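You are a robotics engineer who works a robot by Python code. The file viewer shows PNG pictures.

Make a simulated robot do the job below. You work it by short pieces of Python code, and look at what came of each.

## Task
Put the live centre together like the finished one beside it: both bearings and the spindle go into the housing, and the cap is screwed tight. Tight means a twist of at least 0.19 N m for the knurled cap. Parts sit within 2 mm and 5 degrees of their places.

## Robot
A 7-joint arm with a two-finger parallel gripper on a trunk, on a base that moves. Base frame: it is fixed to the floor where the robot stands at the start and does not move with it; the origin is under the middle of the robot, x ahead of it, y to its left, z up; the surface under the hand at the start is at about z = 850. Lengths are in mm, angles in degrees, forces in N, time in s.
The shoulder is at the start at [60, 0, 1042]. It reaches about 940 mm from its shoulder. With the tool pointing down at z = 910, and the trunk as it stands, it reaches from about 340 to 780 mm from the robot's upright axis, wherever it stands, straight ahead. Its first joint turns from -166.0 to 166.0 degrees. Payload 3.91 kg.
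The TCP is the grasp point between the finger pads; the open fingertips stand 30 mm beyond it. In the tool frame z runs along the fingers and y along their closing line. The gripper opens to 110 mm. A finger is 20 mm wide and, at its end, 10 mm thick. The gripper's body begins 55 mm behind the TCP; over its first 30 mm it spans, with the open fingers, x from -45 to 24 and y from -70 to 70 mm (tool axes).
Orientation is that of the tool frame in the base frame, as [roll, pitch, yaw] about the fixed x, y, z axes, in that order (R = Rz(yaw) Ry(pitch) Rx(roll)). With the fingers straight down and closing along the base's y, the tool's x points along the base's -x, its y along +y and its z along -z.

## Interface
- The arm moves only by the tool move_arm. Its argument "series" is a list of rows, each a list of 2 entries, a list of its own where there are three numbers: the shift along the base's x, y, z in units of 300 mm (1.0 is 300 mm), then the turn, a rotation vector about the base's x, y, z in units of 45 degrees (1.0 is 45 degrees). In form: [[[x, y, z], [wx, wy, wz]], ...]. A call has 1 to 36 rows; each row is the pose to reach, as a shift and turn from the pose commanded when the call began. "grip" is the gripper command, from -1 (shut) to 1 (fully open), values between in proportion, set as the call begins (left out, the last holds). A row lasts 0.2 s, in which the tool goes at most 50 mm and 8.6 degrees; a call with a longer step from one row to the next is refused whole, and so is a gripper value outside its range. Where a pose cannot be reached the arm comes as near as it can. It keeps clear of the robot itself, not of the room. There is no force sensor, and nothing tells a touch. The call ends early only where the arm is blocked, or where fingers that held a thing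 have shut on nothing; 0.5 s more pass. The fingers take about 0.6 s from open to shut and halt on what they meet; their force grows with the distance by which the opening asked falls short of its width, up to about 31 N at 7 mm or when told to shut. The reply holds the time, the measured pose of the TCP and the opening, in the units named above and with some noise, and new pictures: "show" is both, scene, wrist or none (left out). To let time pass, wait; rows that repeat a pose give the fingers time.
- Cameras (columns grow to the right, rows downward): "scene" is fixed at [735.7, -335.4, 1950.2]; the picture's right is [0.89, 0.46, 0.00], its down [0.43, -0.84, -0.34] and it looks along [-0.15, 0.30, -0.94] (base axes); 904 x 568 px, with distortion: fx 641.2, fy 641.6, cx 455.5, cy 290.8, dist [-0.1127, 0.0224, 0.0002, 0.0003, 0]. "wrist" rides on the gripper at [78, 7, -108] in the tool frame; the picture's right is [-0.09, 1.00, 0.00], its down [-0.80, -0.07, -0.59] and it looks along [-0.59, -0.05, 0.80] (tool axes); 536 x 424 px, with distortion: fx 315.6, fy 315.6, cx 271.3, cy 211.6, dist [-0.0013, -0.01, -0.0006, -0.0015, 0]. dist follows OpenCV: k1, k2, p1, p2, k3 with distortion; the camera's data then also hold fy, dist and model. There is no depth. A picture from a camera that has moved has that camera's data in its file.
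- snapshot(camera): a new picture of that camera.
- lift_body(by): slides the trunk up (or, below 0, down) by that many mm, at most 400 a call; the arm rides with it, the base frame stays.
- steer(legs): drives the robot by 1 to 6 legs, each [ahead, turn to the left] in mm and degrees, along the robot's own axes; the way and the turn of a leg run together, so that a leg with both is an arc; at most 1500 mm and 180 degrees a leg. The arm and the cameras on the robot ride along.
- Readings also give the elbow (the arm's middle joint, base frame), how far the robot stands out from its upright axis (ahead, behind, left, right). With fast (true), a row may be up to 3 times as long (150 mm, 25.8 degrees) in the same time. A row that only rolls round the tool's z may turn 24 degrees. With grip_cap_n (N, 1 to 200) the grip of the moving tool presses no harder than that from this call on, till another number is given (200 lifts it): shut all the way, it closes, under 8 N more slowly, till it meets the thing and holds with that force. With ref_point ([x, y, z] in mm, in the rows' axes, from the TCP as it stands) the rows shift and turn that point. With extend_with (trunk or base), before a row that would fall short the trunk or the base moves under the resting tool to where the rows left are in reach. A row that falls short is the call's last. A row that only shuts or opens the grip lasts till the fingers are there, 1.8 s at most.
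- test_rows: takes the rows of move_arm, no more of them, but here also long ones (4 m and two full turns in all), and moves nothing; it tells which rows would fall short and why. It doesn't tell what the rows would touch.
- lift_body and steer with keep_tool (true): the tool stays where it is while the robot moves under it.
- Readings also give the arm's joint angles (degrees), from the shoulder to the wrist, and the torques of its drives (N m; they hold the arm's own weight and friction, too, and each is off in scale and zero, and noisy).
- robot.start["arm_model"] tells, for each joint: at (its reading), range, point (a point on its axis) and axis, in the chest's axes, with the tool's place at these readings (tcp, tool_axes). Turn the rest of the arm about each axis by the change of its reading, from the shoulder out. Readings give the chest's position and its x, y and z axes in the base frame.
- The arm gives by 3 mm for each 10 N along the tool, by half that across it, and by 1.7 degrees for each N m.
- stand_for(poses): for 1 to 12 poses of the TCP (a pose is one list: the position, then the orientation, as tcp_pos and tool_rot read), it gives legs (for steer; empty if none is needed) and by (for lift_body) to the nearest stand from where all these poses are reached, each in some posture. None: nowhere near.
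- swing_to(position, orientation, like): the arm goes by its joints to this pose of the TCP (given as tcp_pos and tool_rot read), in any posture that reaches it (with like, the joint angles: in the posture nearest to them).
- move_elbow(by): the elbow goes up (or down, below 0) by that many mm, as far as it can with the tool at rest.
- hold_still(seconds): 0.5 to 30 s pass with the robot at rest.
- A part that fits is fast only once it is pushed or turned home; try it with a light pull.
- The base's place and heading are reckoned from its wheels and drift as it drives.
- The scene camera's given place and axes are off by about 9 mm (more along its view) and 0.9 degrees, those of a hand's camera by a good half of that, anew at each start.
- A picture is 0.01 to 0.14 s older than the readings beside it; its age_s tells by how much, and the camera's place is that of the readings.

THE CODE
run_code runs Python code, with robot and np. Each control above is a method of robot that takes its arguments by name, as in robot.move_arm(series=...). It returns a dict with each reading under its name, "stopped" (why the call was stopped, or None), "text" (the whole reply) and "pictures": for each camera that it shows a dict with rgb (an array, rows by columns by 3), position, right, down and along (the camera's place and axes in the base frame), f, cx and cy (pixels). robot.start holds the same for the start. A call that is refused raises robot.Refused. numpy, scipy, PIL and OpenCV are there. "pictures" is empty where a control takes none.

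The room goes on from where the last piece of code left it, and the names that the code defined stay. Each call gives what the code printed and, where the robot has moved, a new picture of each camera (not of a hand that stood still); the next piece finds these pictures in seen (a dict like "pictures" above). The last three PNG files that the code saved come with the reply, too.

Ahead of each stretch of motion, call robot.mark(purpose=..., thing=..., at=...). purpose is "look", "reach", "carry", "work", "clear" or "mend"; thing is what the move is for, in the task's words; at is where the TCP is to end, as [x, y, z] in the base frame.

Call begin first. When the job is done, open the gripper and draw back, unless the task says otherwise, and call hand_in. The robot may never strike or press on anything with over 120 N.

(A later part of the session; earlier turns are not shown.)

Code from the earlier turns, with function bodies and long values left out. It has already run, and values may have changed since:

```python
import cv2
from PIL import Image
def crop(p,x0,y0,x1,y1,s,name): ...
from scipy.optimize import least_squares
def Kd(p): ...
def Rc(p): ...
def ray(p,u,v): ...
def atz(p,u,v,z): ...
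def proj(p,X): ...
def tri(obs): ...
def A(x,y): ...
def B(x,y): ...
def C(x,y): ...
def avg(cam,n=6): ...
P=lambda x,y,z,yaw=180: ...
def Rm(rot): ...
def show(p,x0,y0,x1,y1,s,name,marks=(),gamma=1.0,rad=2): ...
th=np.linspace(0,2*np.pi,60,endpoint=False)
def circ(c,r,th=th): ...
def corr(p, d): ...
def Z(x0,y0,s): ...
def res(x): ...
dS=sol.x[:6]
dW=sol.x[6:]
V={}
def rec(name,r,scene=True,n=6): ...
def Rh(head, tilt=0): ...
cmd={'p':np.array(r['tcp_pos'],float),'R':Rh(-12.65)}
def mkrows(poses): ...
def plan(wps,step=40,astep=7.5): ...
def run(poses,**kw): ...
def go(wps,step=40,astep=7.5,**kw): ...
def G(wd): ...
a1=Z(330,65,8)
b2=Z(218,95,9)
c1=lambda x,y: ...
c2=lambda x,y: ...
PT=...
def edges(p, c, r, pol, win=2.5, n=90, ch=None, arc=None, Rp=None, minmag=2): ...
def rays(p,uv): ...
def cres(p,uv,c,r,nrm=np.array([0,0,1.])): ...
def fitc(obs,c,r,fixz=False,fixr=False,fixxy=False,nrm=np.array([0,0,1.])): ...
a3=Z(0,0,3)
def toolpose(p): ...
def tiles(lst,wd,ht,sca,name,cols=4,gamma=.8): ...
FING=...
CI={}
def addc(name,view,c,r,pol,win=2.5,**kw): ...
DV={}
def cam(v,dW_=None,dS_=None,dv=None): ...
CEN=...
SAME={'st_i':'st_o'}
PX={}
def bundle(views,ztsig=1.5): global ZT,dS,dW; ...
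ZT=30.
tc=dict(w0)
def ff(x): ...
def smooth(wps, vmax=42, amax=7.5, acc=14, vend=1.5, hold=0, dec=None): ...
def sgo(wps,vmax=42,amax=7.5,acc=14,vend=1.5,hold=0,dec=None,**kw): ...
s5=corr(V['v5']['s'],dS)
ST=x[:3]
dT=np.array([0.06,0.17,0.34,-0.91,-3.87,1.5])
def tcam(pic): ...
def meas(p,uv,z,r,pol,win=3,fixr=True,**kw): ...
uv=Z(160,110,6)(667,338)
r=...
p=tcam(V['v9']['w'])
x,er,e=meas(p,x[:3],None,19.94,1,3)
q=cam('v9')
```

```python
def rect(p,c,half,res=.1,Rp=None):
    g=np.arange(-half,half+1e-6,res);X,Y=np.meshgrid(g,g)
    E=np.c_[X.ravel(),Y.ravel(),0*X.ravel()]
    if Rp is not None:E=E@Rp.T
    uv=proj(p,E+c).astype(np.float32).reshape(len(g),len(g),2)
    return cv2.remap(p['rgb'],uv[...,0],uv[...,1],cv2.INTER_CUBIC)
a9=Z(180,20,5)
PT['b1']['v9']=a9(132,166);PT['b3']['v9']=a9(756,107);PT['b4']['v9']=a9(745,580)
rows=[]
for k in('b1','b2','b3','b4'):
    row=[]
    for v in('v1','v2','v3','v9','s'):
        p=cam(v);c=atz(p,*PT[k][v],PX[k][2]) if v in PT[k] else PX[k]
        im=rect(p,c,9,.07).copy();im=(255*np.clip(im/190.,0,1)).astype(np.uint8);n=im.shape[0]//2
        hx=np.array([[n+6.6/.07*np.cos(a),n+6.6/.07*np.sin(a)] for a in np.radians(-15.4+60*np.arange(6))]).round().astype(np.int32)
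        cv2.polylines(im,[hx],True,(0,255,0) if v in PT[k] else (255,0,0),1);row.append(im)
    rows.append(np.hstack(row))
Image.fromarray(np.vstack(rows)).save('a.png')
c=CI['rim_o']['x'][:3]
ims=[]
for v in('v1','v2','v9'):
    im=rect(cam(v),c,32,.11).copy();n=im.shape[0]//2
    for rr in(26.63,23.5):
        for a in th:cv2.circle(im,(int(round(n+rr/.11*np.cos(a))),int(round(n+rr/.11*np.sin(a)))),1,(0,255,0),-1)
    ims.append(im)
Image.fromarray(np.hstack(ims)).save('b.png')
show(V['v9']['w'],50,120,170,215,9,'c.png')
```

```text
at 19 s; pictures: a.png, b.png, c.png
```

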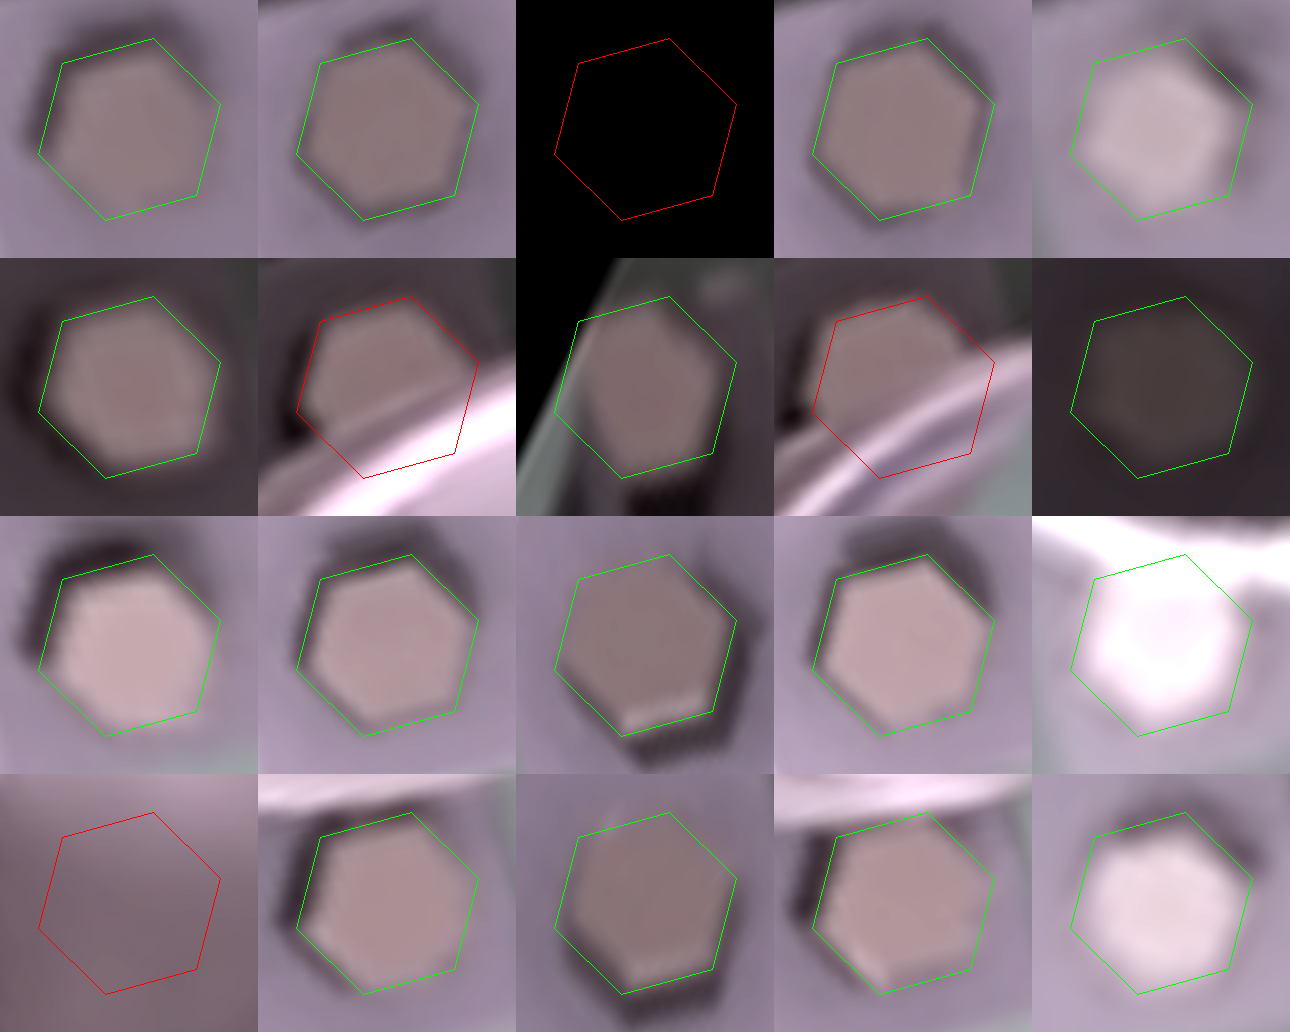

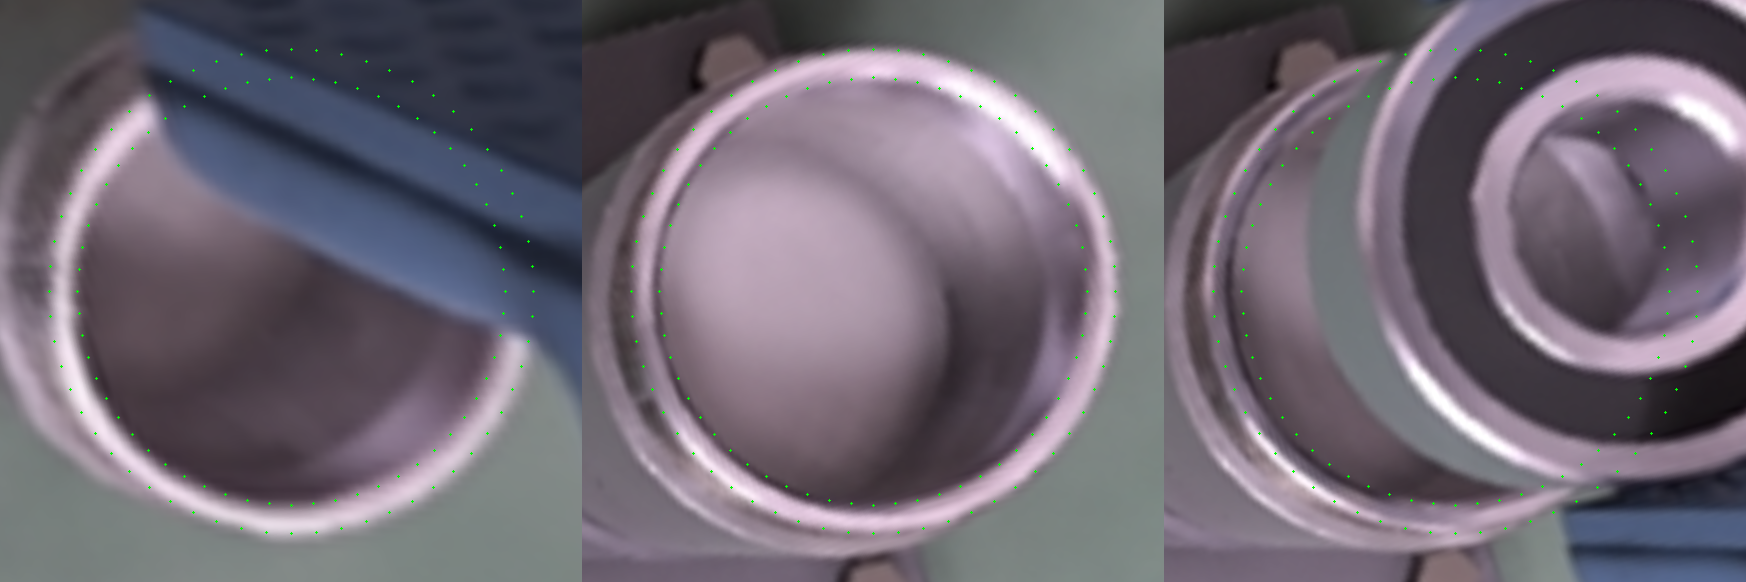

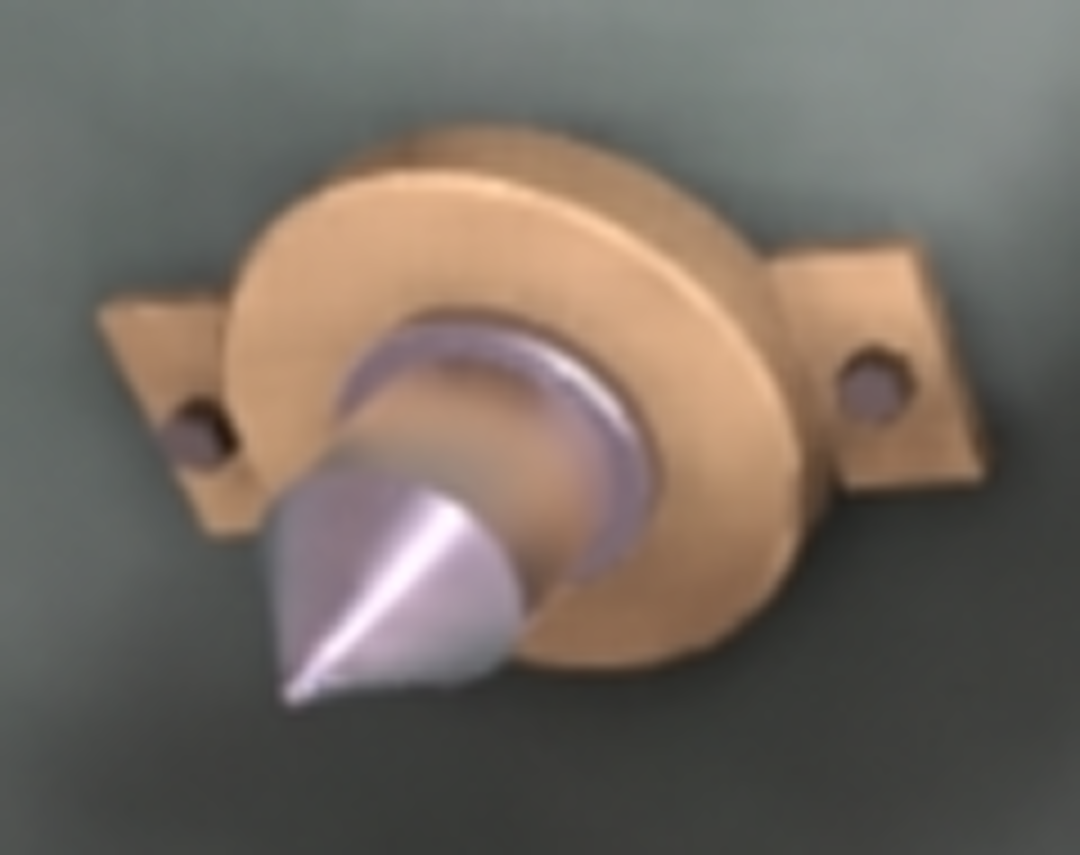

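```python
def nudge(k,v,dx,dy):
    p=cam(v);c=atz(p,*PT[k][v],PX[k][2]) if v in PT[k] else PX[k]
    PT[k][v]=tuple(proj(p,c+[dx*.07,dy*.07,0])[0])
for a in[('b1','v1',7,6),('b1','v2',-2,-4),('b1','v9',-5,-3),('b2','v1',3,0),('b2','v2',-1,-5),('b2','v9',-13,-13),('b2','v3',-8,0),('b3','v1',6,7),('b3','v2',3,1),('b3','v3',-3,-12),('b3','v9',2,-3),('b4','v2',3,2),('b4','v3',2,-8),('b4','v9',3,-6)]:nudge(*a)
c9=Z(50,120,9)
PT['h1']['v9']=c9(190,441);PT['h2']['v9']=c9(867,390);PT['tip']['v9']=c9(291,697)
PT['f3']['v5']=a3(644,836)
c=atz(cam('v6'),*Z(160,110,6)(667,338),861.5)
for v in('v6','v7'):addc('st2',v,c,19.94,1,4)
CEN['st2']={'s':proj(s5,ST)[0]}
c=CI['rim_o']['x'][:3]
addc('rim_i','v2',c,24,1,1.5,arc=[(10,150)]);addc('rim_i','v1',c,24,1,1.5,arc=[(0,150)]);addc('rim_i','v9',c+[-.7,-.4,0],24,1,1.5,arc=[(10,100)])
addc('rim_o','v9',c+[-.7,-.4,0],26.6,-1,1.5,arc=[(15,170)])
CI['rim_i']['x']=np.r_[c,24];SAME['rim_i']='rim_o'
FX=np.array([9.6,.5])
def extra(P,Cc):
    b=np.array([P[k] for k in('b1','b2','b3','b4')]);n=np.linalg.norm
    return np.r_[(b[:,2]-b[:,2].mean())/.1,(n(b[0]-b[2])-96)/.1,(n(b[1]-b[3])-96)/.1,(n(b[0]-b[1])-76)/.1,(n(b[2]-b[3])-76)/.1,(n(b[0]-b[3])-n(b[1]-b[2]))/.1,
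                 (b.mean(0)-Cc['rim_o'][:3])[:2]/.15,(Cc['st2'][2:]-Cc['st_o'][2:])/[.2,.03],(Cc['st_o'][3]-19.94)/.07]
def bundle(views,ztsig=.7,quiet=False):
    global dW,dS,ZT,FX
    pk=[k for k in PT if len(PT[k])>1];ck=list(CI)
    for k in pk:
        if k not in PX:PX[k]=tri([(cam(v),*uv) for v,uv in PT[k].items()])[0]
    x0=np.r_[dW,dS,ZT,FX,np.concatenate([DV.get(v,np.zeros(6)) for v in views]),np.concatenate([PX[k] for k in pk]),np.concatenate([CI[k]['x'] for k in ck])]
    def un(x):
        i=15;dv={};P={};Cc={}
        for v in views:dv[v]=x[i:i+6];i+=6
        for k in pk:P[k]=x[i:i+3];i+=3
        for k in ck:Cc[k]=x[i:i+4];i+=4
        return x[:6],x[6:12],x[12:15],dv,P,Cc
    def f(x,verbose=False):
        a,b,(zt,hw,ow),dv,P,Cc=un(x);o={}
        cs={v:cam(v,a,b,dv[v]) for v in views};cs['s']=cam('s',a,b)
        o['prior']=np.r_[a[:3]/.35,a[3:]/[3,3,5],b[:3]/.6,b[3:]/[6,6,12],(zt-30)/ztsig,(hw-10)/.3,ow/.4]
        for v in views:o['dv'+v]=dv[v]/([.1,.1,.6,5,5,.6] if v=='v0' else [.1,.1,.1,.6,.6,.6])
        o['fing']=(proj(corr(tc,a),[[np.sign(X[0])*hw,X[1]+np.sign(X[1])*ow,zt] for X,uv in FING])-[uv for X,uv in FING]).ravel()/.5
        for k in pk:o[k]=np.concatenate([(proj(cs[v],P[k])[0]-uv)/.35 for v,uv in PT[k].items()])
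        for k in ck:
            o[k]=np.concatenate([cres(cs[v],e,Cc[k][:3],Cc[k][3])/.3*np.sqrt(4/max(len(e),60)) for v,e in CI[k]['o'].items()])
            if k in SAME:o[k+'same']=(Cc[k][:3]-Cc[SAME[k]][:3])/.1
            for v,uv in CEN.get(k,{}).items():o[k+v]=(proj(cs[v],Cc[k][:3])[0]-uv)/.3
        o['extra']=extra(P,Cc)
        if verbose:print({k:round(float(np.sum(v**2)),1) for k,v in o.items()})
        return np.concatenate(list(o.values()))
    so=least_squares(f,x0,method='lm');f(so.x,True)
    sd=np.sqrt(np.diag(np.linalg.pinv(so.jac.T@so.jac)))
    dW,dS,zz,dv,P,Cc=un(so.x);sa,sb,sz,_,sP,sC=un(sd);ZT=zz[0];FX=zz[1:]
    DV.update(dv);PX.update(P)
    print('dW',dW,sa,'\ndS',dS,'\nzt',zz,sz)
    for v in views[-3:]:print(v,dv[v])
    for k in pk:print(k,P[k],sP[k])
    for k in ck:CI[k]['x']=Cc[k];print(k,Cc[k],sC[k])
VW=['v0','v1','v2','v3','v4','v5','v6','v7','v9']
bundle(VW)
q=cam('v9');xb,er=fitc([(q,e)],[579,-110,1007],CI['st_o']['x'][3],fixr=True);print('held',xb,er,'offset',CI['rim_o']['x'][:3]-xb[:3])
def fittilt(p,e,x):
    f=lambda y:cres(p,e,y[:3],x[3],np.array([y[3],y[4],1])/np.linalg.norm([y[3],y[4],1]))
    so=least_squares(f,np.r_[x[:3],0,0]);return so.x[:3],np.degrees(so.x[3:]),np.sqrt(np.mean(so.fun**2))
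print(fittilt(q,e,xb));print(fittilt(cam('v7'),CI['st2']['o']['v7'],CI['st2']['x']))
print(fittilt(cam('v2'),CI['rim_o']['o']['v2'],CI['rim_o']['x']))
show(q,210,90,335,235,8,'a.png',[proj(q,circ(CI['rim_o']['x'][:3],CI['rim_o']['x'][3])),proj(q,circ(xb[:3]-[0,0,13],23.5)),proj(q,circ(xb[:3]-[0,0,1],23.5)),proj(q,circ(xb[:3],xb[3]))])
```

```text
st2 v6 [724.86 240.87 861.5   19.77] 0.26 90
st2 v7 [724.76 239.55 861.5   19.88] 0.31 90
rim_i v2 [ 580.18 -109.57  971.52   24.51] 0.11 34
rim_i v1 [ 579.17 -108.93  971.52   23.31] 0.11 37
rim_i v9 [ 577.1  -108.07  971.52   21.92] 0.38 16
rim_o v9 [ 579.16 -109.76  971.52   26.83] 0.13 37
{'prior': 14.9, 'dvv0': 1.2, 'dvv1': 1.6, 'dvv2': 5.8, 'dvv3': 1.2, 'dvv4': 2.9, 'dvv5': 1.7, 'dvv6': 2.2, 'dvv7': 0.6, 'dvv9': 1.7, 'fing': 4.0, 'b1': 1.3, 'b2': 2.7, 'b3': 1.9, 'b4': 3.2, 'h1': 2.5, 'h2': 4.9, 'tip': 4.2, 'f1': 0.3, 'f2': 0.4, 'f3': 4.8, 'st_o': 5.9, 'st_os': 0.5, 'st_i': 5.1, 'st_isame': 0.1, 'red_o': 4.1, 'red_os': 0.0, 'rim_o': 10.5, 'rim_os': 1.0, 'st2': 7.1, 'st2s': 0.6, 'rim_i': 8.3, 'rim_isame': 0.1, 'extra': 0.3}
dW [ 0.23  0.13  0.28 -0.79 -3.39  1.58] [0.11 0.09 0.07 0.28 0.52 1.03] 
dS [ 0.48  0.4   1.03  6.24 -6.9  16.15] 
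zt [29.85  9.6   0.59] [0.69 0.11 0.26]
v6 [-0.03 -0.    0.    0.01 -0.79  0.34]
v7 [-0.01  0.    0.    0.25  0.39 -0.12]
v9 [0.08 0.05 0.03 0.48 0.16 0.08]
b1 [ 529.31 -145.53  866.  ] [0.58 0.44 1.11]
b2 [ 602.58 -165.71  866.  ] [0.59 0.41 1.1 ]
b3 [554.79 -52.98 866.01] [0.54 0.42 1.1 ]
b4 [628.03 -73.13 865.99] [0.54 0.41 1.1 ]
h1 [ 577.53 -319.07  858.07] [0.78 0.66 1.32]
h2 [ 598.03 -246.55  856.98] [0.73 0.56 1.31]
tip [ 588.5  -282.94  912.75] [0.74 0.65 1.29]
f1 [782.94  22.22 864.64] [0.66 0.57 1.44]
f2 [856.97   1.95 864.29] [0.74 0.62 1.42]
f3 [809.25 115.24 863.94] [0.48 0.56 1.13]
st_o [806.36 186.53 861.42  19.96] [0.51 0.49 1.12 0.06]
st_i [806.38 186.5  861.44  13.91] [0.51 0.49 1.13 0.08]
red_o [ 448.81 -331.32  861.75   20.23] [0.78 0.69 1.68 0.15]
rim_o [ 578.68 -109.35  972.1    26.65] [0.55 0.39 1.11 0.11]
st2 [724.73 240.07 861.38  19.96] [0.59 0.44 1.13 0.06]
rim_i [ 578.65 -109.35  972.09   24.21] [0.56 0.4  1.11 0.15]
held [ 579.13 -110.21 1006.57   19.96] 0.29 offset [ -0.45   0.87 -34.47]
(array([ 579.33, -110.32, 1006.17]), array([-0.89, -0.63]), np.float64(0.23275622378997796))
(array([724.52, 240.08, 861.71]), array([-0.08, -1.11]), np.float64(0.2420420944264917))
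(array([ 579.27, -109.58,  970.85]), array([-0.9 ,  0.41]), np.float64(0.32722097669435757))
at 19 s; pictures: a.png
```

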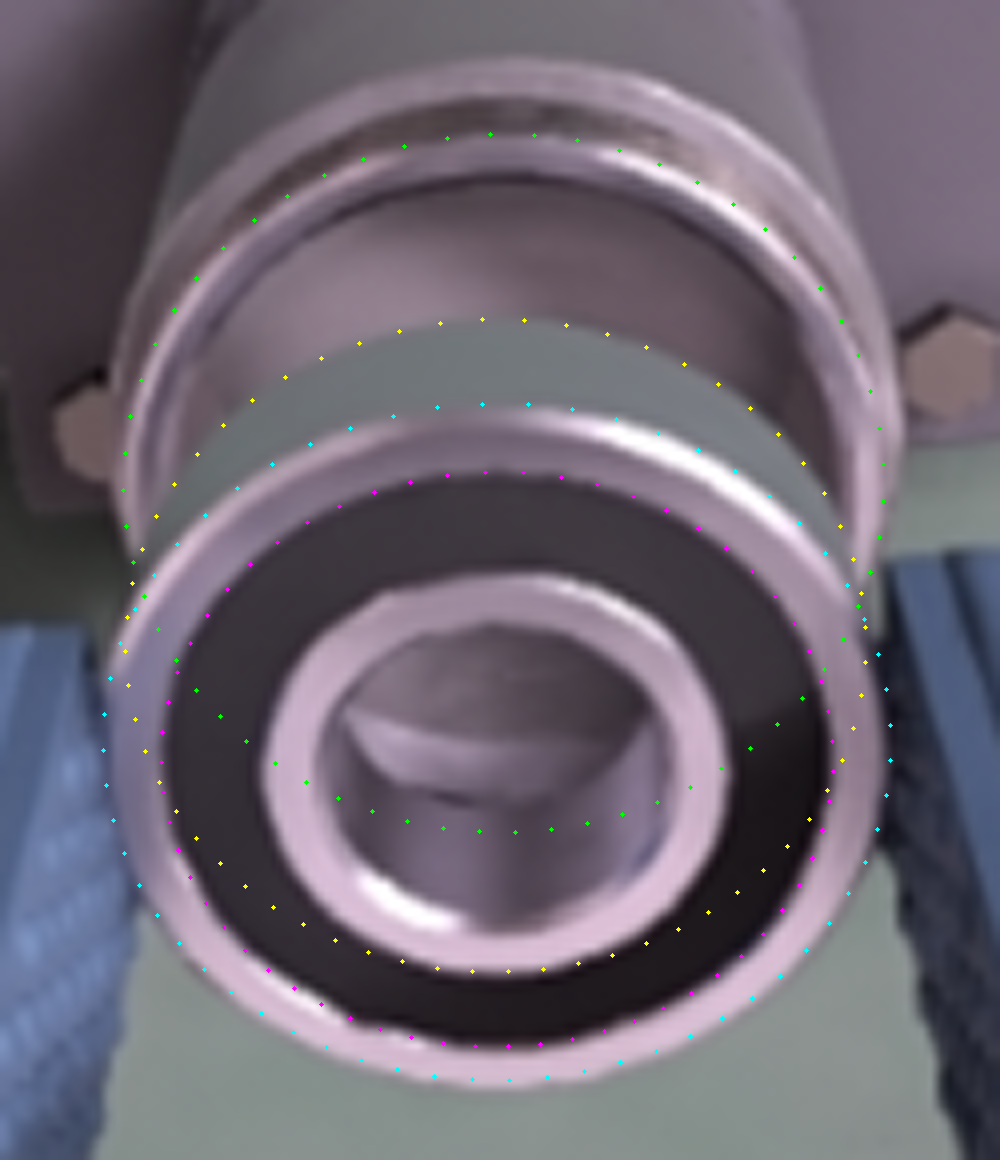

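```python
r=sgo([([579.0,-109.2,1012],None)],vmax=10,acc=8,vend=.7)
rec('v10',r,scene=False)
def track(v,ref,keys,half=7.5,srch=3):
    out={}
    for k in keys:
        pr=cam(ref);c=atz(pr,*PT[k][ref],PX[k][2]);p=cam(v)
        T=rect(pr,c,half,.1);I=rect(p,PX[k],half+srch,.1)
        m=cv2.matchTemplate(I,T,cv2.TM_CCOEFF_NORMED);_,mx,_,l=cv2.minMaxLoc(m)
        d=np.array([l[0]*.1-srch,l[1]*.1-srch,0]);print(k,d[:2],round(mx,2),end=' | ')
        if mx>.75:out[k]=proj(p,PX[k]+d)[0]
    print();return out
def locate(v,pts,circs):
    def f(d):
        p=cam(v,dv=d)
        return np.r_[d/[.1,.1,.1,.7,.7,.7],np.concatenate([(proj(p,PX[k])[0]-uv)/.35 for k,uv in pts.items()]+[cres(p,e,x[:3],x[3])/.3*np.sqrt(4/60) for x,e in circs])]
    so=least_squares(f,np.zeros(6));DV[v]=so.x;print('dv',so.x,'chi2',round(2*so.cost,1));return cam(v)
H=CI['rim_o']['x'].copy()
pts=track('v10','v9',['b1','b3','b4','h2'])
q=locate('v10',pts,[])
er_=edges(q,H[:3],H[3],-1,1.5,arc=[(30,150)])
q=locate('v10',pts,[(H,er_)])
xb,er,e=meas(q,V['v10']['tp'][0]+[-.6,0,-23],None,19.96,1);print('held',xb,er,'offset',H[:3]-xb[:3])
show(q,205,100,340,235,8,'a.png',[proj(q,circ(H[:3],H[3])),proj(q,circ(xb[:3]-[0,0,13],23.5))],rad=1)
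```

```text
t 19.9 cmd [ 579.  -109.2 1012. ] tcp [579.0, -108.4, 1012.9] [180.0, 0.0, 165.1] w 46.3 
  q [-5.8, 4.5, -20.0, 126.9, 2.0, 48.9, -13.2] 
  tau [0.05, -9.77, -0.25, -6.9, 0.0, 0.1, 0.08] trunk [-487.0, 123.0]
b1 [0.6 0.9] 0.95 | b3 [0.7 0.7] 0.99 | b4 [0.8 0.5] 0.93 | h2 [0.5 0.4] 0.95 | 
dv [-0.02  0.04  0.06 -0.51 -0.59 -0.13] chi2 3.0
dv [ 0.02  0.03  0.06 -0.55 -0.75 -0.12] chi2 4.2
held [ 578.97 -108.97  988.66   19.96] 0.29 offset [ -0.29  -0.38 -16.57]
at 20 s; pictures: scene, wrist, a.png
```

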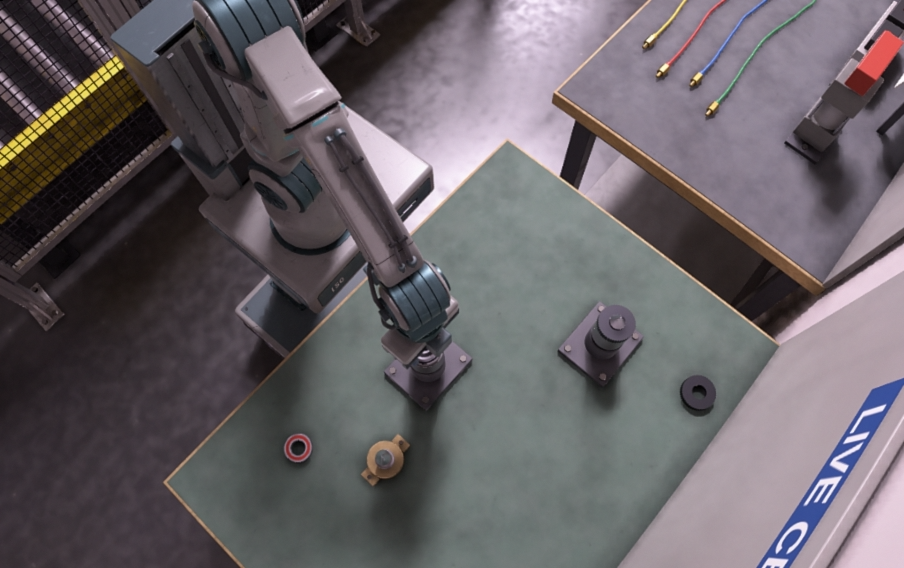

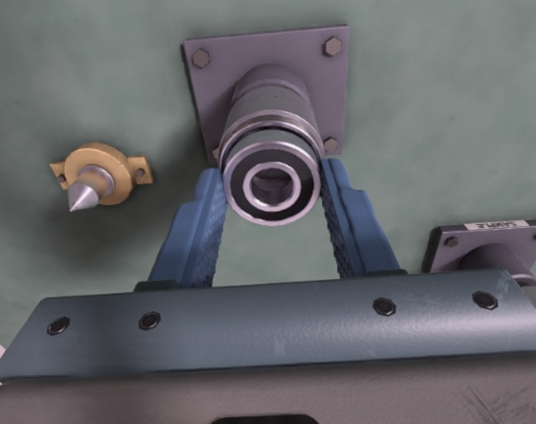

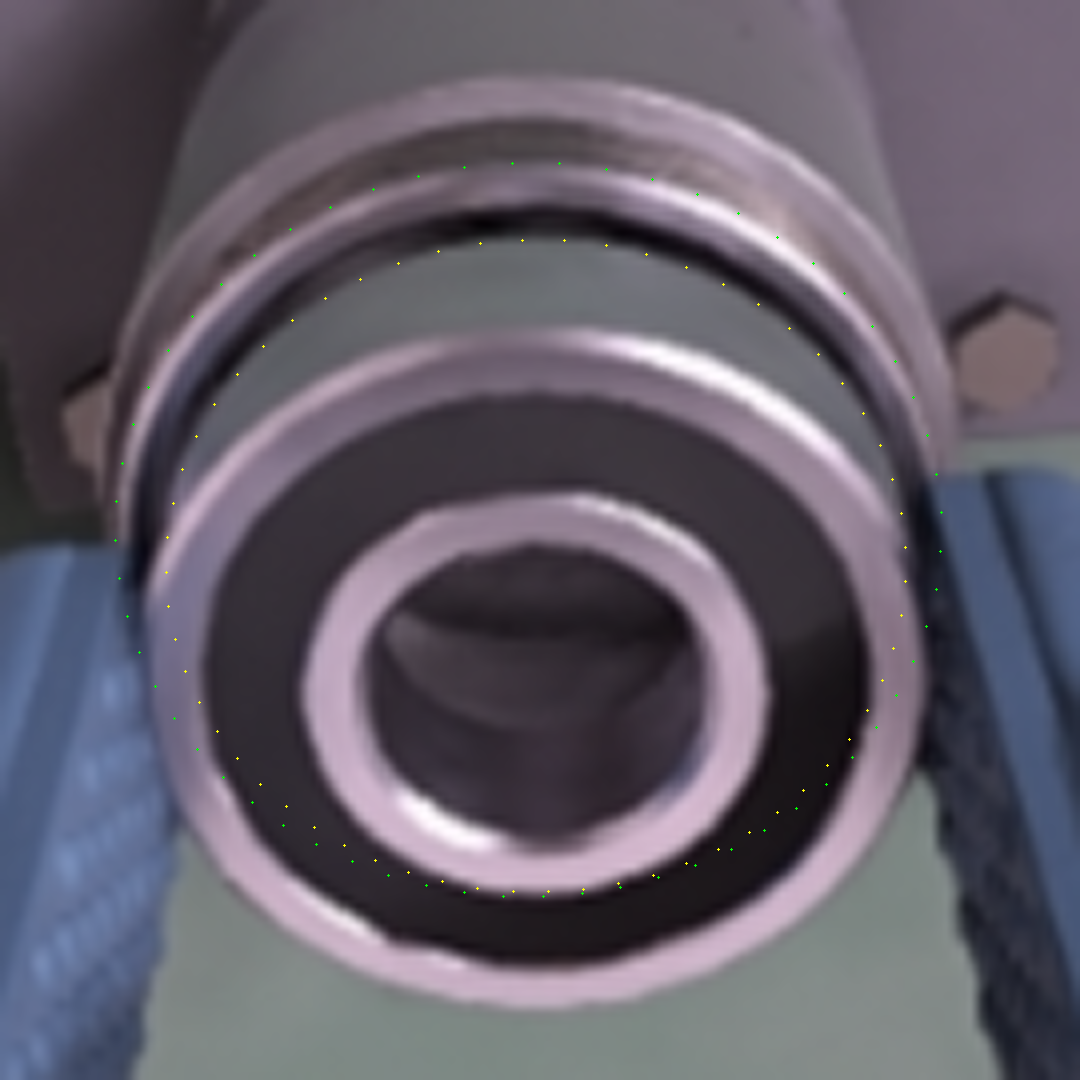

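```python
r=sgo([([578.7,-109.55,1002.8],None)],vmax=4,acc=4,vend=.7)
rec('v11',r,scene=False)
pts=track('v11','v9',['b1','b3','b4','h2'])
q=locate('v11',pts,[])
er_=edges(q,H[:3],H[3],-1,1.5,arc=[(30,150)])
q=locate('v11',pts,[(H,er_)])
xb,er,e=meas(q,V['v11']['tp'][0]+[-.6,0,-23],None,19.96,1);print('held',xb,er,'offset',H[:3]-xb[:3],fittilt(q,e,xb))
print(meas(tcam(q),[.6,0,23],None,19.94,1)[:2])
show(q,205,100,340,235,8,'a.png',[proj(q,circ(H[:3],H[3]))],rad=1)
```

```text
t 20.9 cmd [ 578.7  -109.55 1002.8 ] tcp [579.8, -108.7, 1003.6] [180.0, 0.1, 165.1] w 46.2 
  q [-5.6, 5.4, -20.0, 127.5, 2.5, 47.4, -13.7] 
  tau [0.09, -8.26, -0.18, -5.34, 0.14, 0.26, 0.1] trunk [-487.0, 123.0]
b1 [-0.4  0. ] 0.97 | b3 [-0.1  0.1] 0.99 | b4 [0.1 0. ] 0.85 | h2 [-0.4 -0.7] 0.96 | 
dv [ 0.02 -0.01  0.08  0.33 -0.02 -0.58] chi2 2.7
dv [ 0.02  0.01  0.08  0.39 -0.04 -0.57] chi2 3.3
held [ 578.96 -109.47  980.69   19.96] 0.3 offset [-0.27  0.13 -8.59] (array([ 579.19, -109.59,  980.22]), array([-1.  , -0.72]), np.float64(0.23229658119386143))
(array([ 0.65, -0.06, 22.95, 19.94]), 0.3)
at 21 s; pictures: scene, wrist, a.png
```

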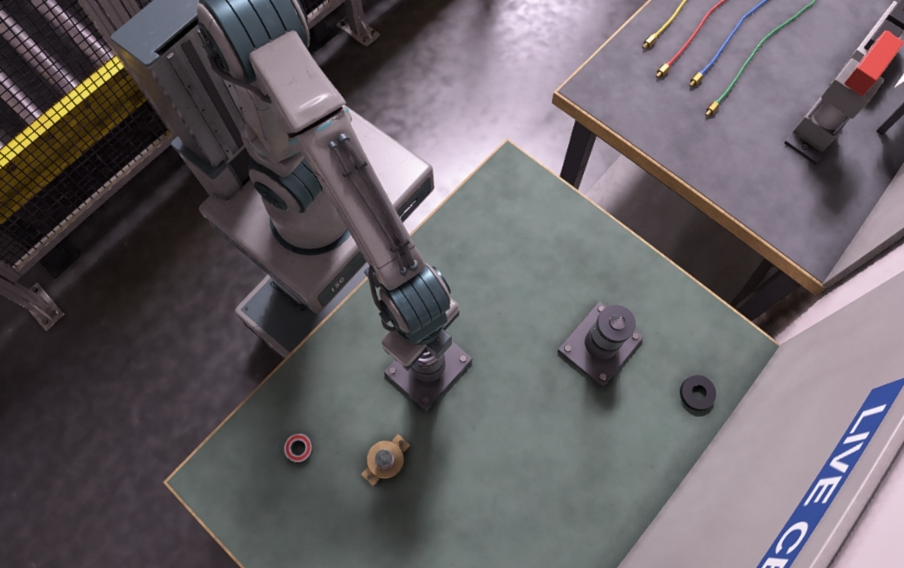

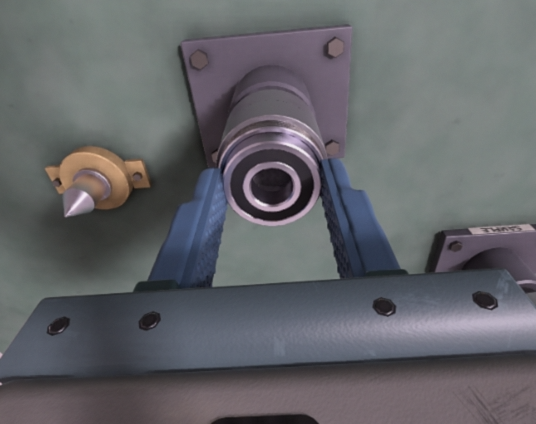

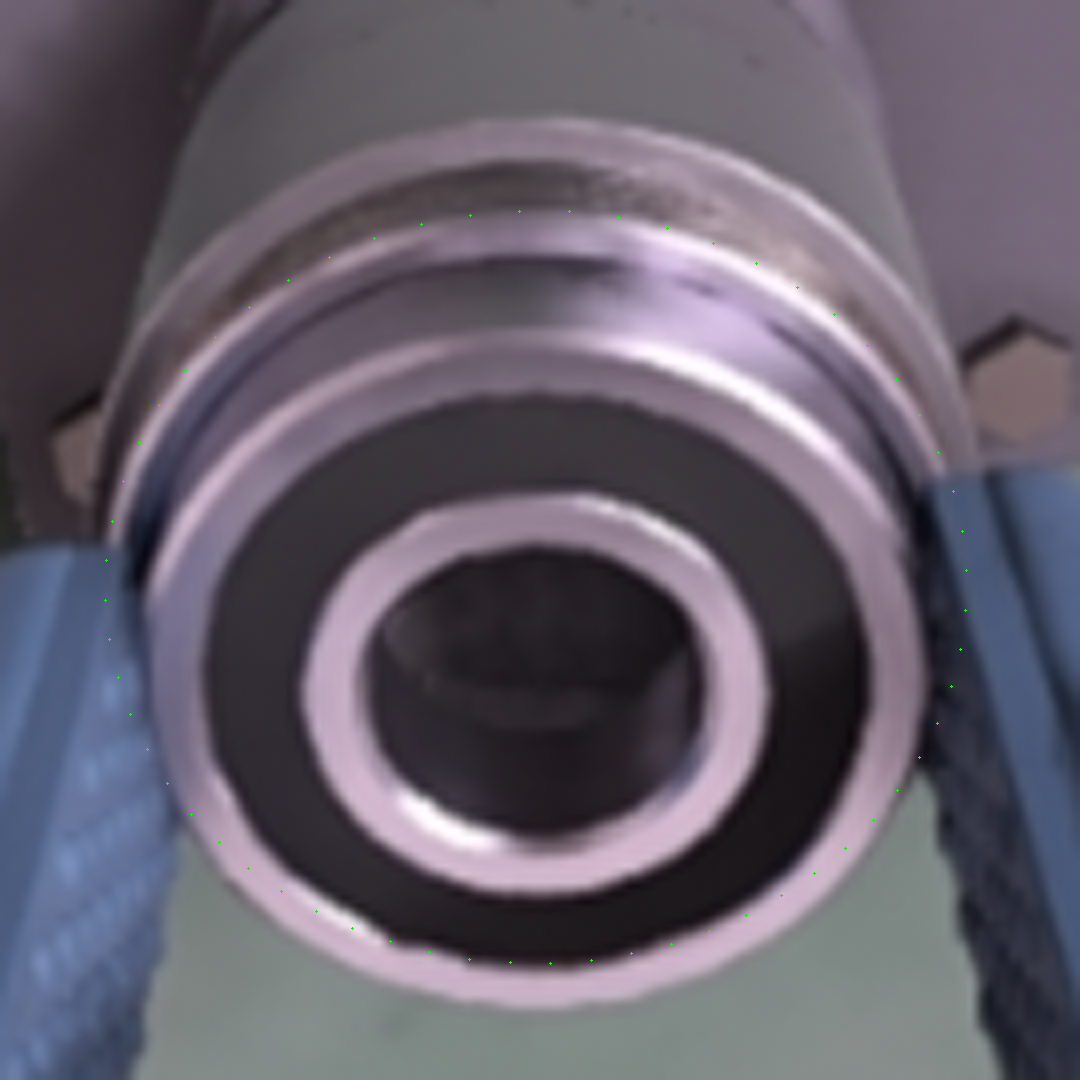

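```python
robot.mark(purpose='clear',thing='steel bearing',at=[578.7,-109.5,1003.5])
r=run([(np.array([578.7,-109.55,1003.4]),cmd['R'])]*2,grip=G(58))
rec('v12',r)
pts=track('v12','v9',['b1','b3','b4','h2'])
q=locate('v12',pts,[])
show(q,205,100,340,235,8,'a.png',[proj(q,circ(H[:3],H[3]))],rad=1)
```

```text
t 21.7 cmd [ 578.7  -109.55 1003.4 ] tcp [579.4, -109.5, 1002.2] [180.0, 0.0, 165.1] w 58.2 
  q [-5.5, 5.4, -20.0, 127.7, 2.5, 47.2, -13.8] 
  tau [0.31, -10.13, -0.42, -6.52, 0.04, 0.05, 0.04] trunk [-487.0, 123.0]
b1 [1.5 1.2] 0.93 | b3 [1.6 1.3] 0.99 | b4 [1.7 1.5] 0.77 | h2 [1.8 0.9] 0.84 | 
dv [-0.04  0.07 -0.02 -1.28 -1.16 -0.45] chi2 8.1
at 22 s; pictures: scene, wrist, a.png
```

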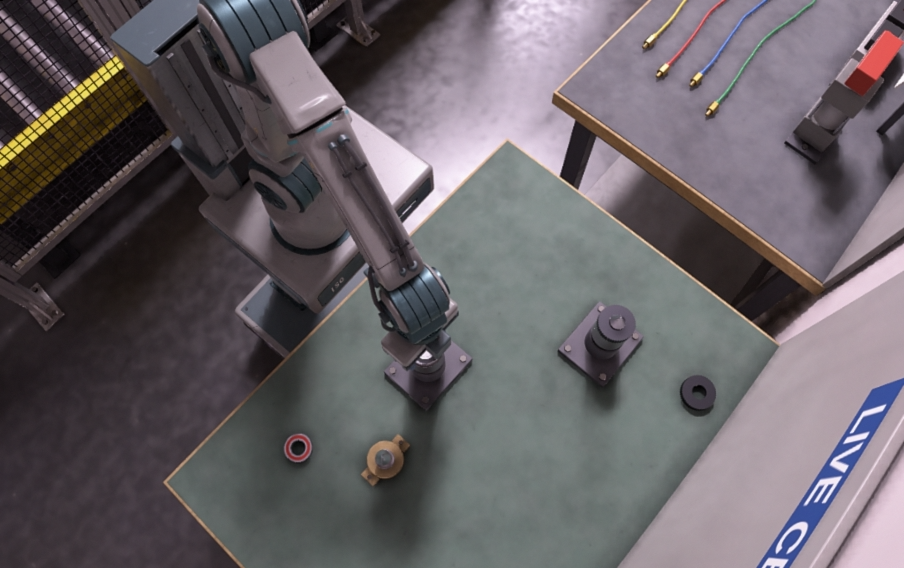

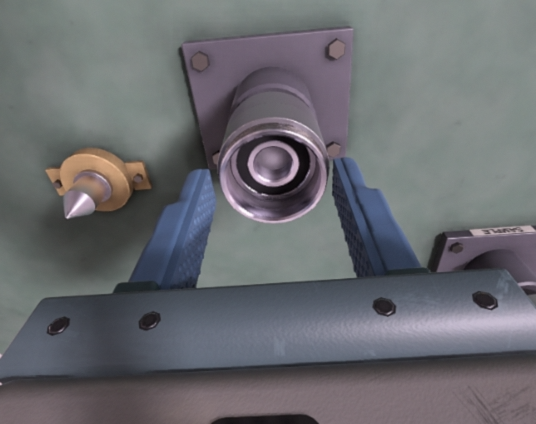

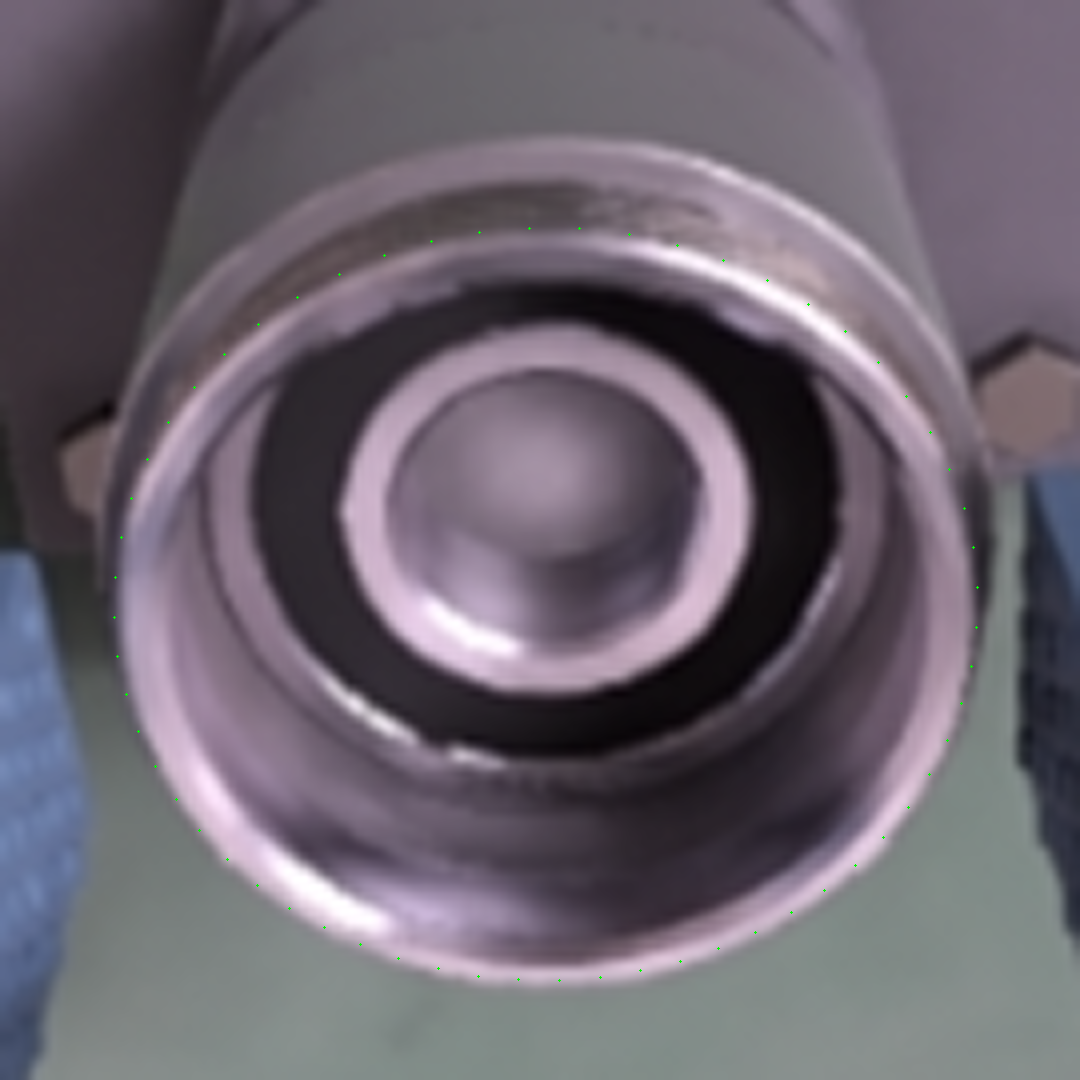

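```python
for k,uv in pts.items():PT[k]['v12']=tuple(uv)
addc('rim_o','v12',H[:3],H[3],-1,1.5,arc=[(20,150),(185,350)])
# holder and spindle circles
CI['hold']={'x':np.array([588,-283,864,30.]),'o':{}}
for v,arc in(('v1',[(310,230)]),('v2',[(350,190)]),('v9',[(290,195)]),('v12',[(290,195)])):
    addc('hold',v,[588,-283,864],29.8,-1,2.5,arc=arc)
VW.append('v12');bundle(VW)
H=CI['rim_o']['x'].copy();q=cam('v12')
xs,er,e=meas(q,Z(205,100,8)(547,510),952,13.9,-1,2,fixr=True);print('steel top',xs,er,fittilt(q,e,xs),fitc([(q,e)],[H[0],H[1],952],13.9,fixxy=True))
w1=cam('v1');w2=cam('v2');w9=cam('v9');w00=cam('v0')
print('floor',fitc([(w2,[b2(*a) for a in[(530,640),(680,590),(350,590)]]),(w1,[a1(*a) for a in[(800,715),(720,775)]])],[H[0],H[1],930],23.7,fixxy=True,fixr=True))
c=CI['hold']['x']
print('collar',fitc([(w1,[c1(*a) for a in[(788,300),(868,227),(947,300),(922,247),(812,250)]]),(w2,[c2(*a) for a in[(1323,280),(1420,207),(1510,250),(1557,340),(1520,400)]]),(w9,[c9(*a) for a in[(337,400),(450,312),(590,360),(660,480),(610,572)]])],[589,-283,875],15))
print('cone base',fitc([(w1,[c1(*a) for a in[(797,370),(865,313),(932,370),(910,330),(818,330)]]),(w2,[c2(*a) for a in[(1270,375),(1345,325),(1430,365),(1462,430),(1440,470)]]),(w9,[c9(*a) for a in[(270,540),(370,470),(470,510),(527,605),(490,675)]])],[589,-283,905],12))
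show(q,35,135,165,230,9,'c.png',[CI['hold']['o']['v12']],rad=1)
```

```text
rim_o v12 [ 578.96 -109.17  972.1    26.68] 0.34 71
hold v1 [ 587.04 -282.37  864.     29.94] 0.3 71
hold v2 [ 587.37 -281.37  864.     29.73] 0.17 51
hold v9 [ 587.4  -280.86  864.     29.69] 0.23 71
hold v12 [ 587.41 -281.13  864.     29.8 ] 0.19 71
{'prior': 15.5, 'dvv0': 1.3, 'dvv1': 2.2, 'dvv2': 3.7, 'dvv3': 1.7, 'dvv4': 2.7, 'dvv5': 2.0, 'dvv6': 2.1, 'dvv7': 0.7, 'dvv9': 3.3, 'dvv12': 7.0, 'fing': 4.0, 'b1': 1.3, 'b2': 2.8, 'b3': 2.2, 'b4': 4.0, 'h1': 2.8, 'h2': 5.9, 'tip': 3.9, 'f1': 0.3, 'f2': 0.5, 'f3': 4.5, 'st_o': 5.9, 'st_os': 0.4, 'st_i': 5.1, 'st_isame': 0.1, 'red_o': 4.1, 'red_os': 0.0, 'rim_o': 16.2, 'rim_os': 1.0, 'st2': 7.2, 'st2s': 0.6, 'rim_i': 8.2, 'rim_isame': 0.1, 'hold': 10.3, 'extra': 0.5}
dW [ 0.23  0.16  0.28 -0.86 -3.37  1.44] [0.11 0.08 0.07 0.26 0.52 1.03] 
dS [ 0.47  0.37  1.01  7.07 -7.43 16.57] 
zt [29.86  9.61  0.62] [0.69 0.11 0.26]
v7 [-0.01  0.    0.    0.28  0.42 -0.07]
v9 [0.06 0.06 0.03 0.77 0.49 0.29]
v12 [-0.01  0.02 -0.01 -1.12 -1.01 -0.49]
b1 [ 529.55 -145.19  866.24] [0.55 0.4  1.08]
b2 [ 602.83 -165.35  866.24] [0.56 0.38 1.08]
b3 [555.   -52.64 866.26] [0.52 0.39 1.08]
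b4 [628.24 -72.75 866.23] [0.52 0.38 1.08]
h1 [ 577.81 -318.67  858.35] [0.74 0.62 1.29]
h2 [ 598.3  -246.17  857.27] [0.69 0.53 1.26]
tip [ 588.78 -282.59  912.98] [0.71 0.62 1.26]
f1 [782.95  22.52 864.93] [0.65 0.55 1.43]
f2 [856.95   2.29 864.58] [0.73 0.6  1.41]
f3 [809.2  115.56 864.32] [0.48 0.54 1.11]
st_o [806.33 186.71 861.7   19.95] [0.51 0.48 1.12 0.06]
st_i [806.35 186.69 861.71  13.9 ] [0.51 0.48 1.12 0.08]
red_o [ 449.12 -330.98  862.     20.22] [0.74 0.66 1.64 0.15]
rim_o [ 578.92 -108.99  972.36   26.64] [0.53 0.35 1.09 0.1 ]
st2 [724.64 240.14 861.64  19.94] [0.59 0.44 1.12 0.06]
rim_i [ 578.89 -109.    972.35   24.21] [0.54 0.36 1.09 0.15]
hold [ 588.45 -282.47  861.85   30.01] [0.71 0.6  1.28 0.12]
steel top [ 580.22 -109.37  953.27   13.9 ] 0.18 (array([ 580.37, -109.42,  952.95]), array([-0.59, -0.03]), np.float64(0.175270594767409)) (array([ 578.92, -108.99,  955.84,   13.67]), 0.2)
floor (array([ 578.92, -108.99,  941.52,   23.7 ]), 1.09)
collar (array([ 588.19, -282.03,  866.61,   16.32]), 0.34)
cone base (array([ 589.05, -282.73,  891.1 ,   12.4 ]), 0.32)
at 22 s; pictures: c.png
```

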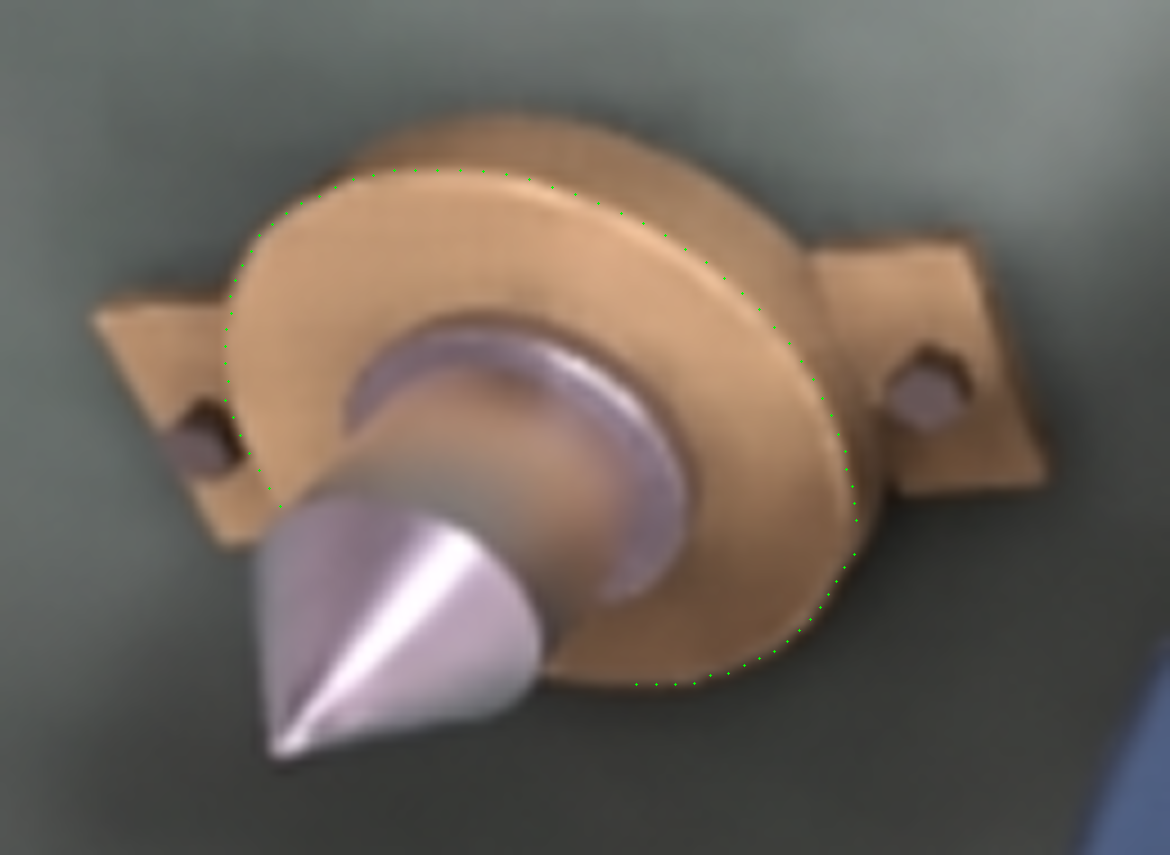

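```python
robot.mark(purpose='reach',thing='spindle',at=[588.6,-282.6,911])
r=sgo([([579,-111,1017],None),([581,-140,1026],None),([585,-215,1012],None),([588.3,-272,972],None),([588.6,-282.6,950],None),([588.6,-282.6,932],None)],vmax=36,acc=11,vend=1)
rec('v13',r)
q=cam('v13');print(V['v13']['tp'][0])
c=CI['hold']['x']
show(q,180,90,370,260,6,'a.png',[proj(q,circ(c[:3],c[3])),proj(q,circ([588.6,-282.6,891],12.5)),proj(q,[PX[k] for k in('h1','h2','tip')])],rad=1)
```

```text
t 24.5 cmd [ 588.6 -282.6  932. ] tcp [589.4, -283.4, 930.5] [180.0, 0.0, 165.1] w 58.2 
  q [13.4, 27.6, -23.9, 111.4, 15.7, 44.1, -43.9] 
  tau [0.41, -15.94, -1.86, -5.83, 0.06, -0.01, 0.09] trunk [-487.0, 123.0]
[ 589.3  -282.78  931.31]
at 25 s; pictures: scene, wrist, a.png
```

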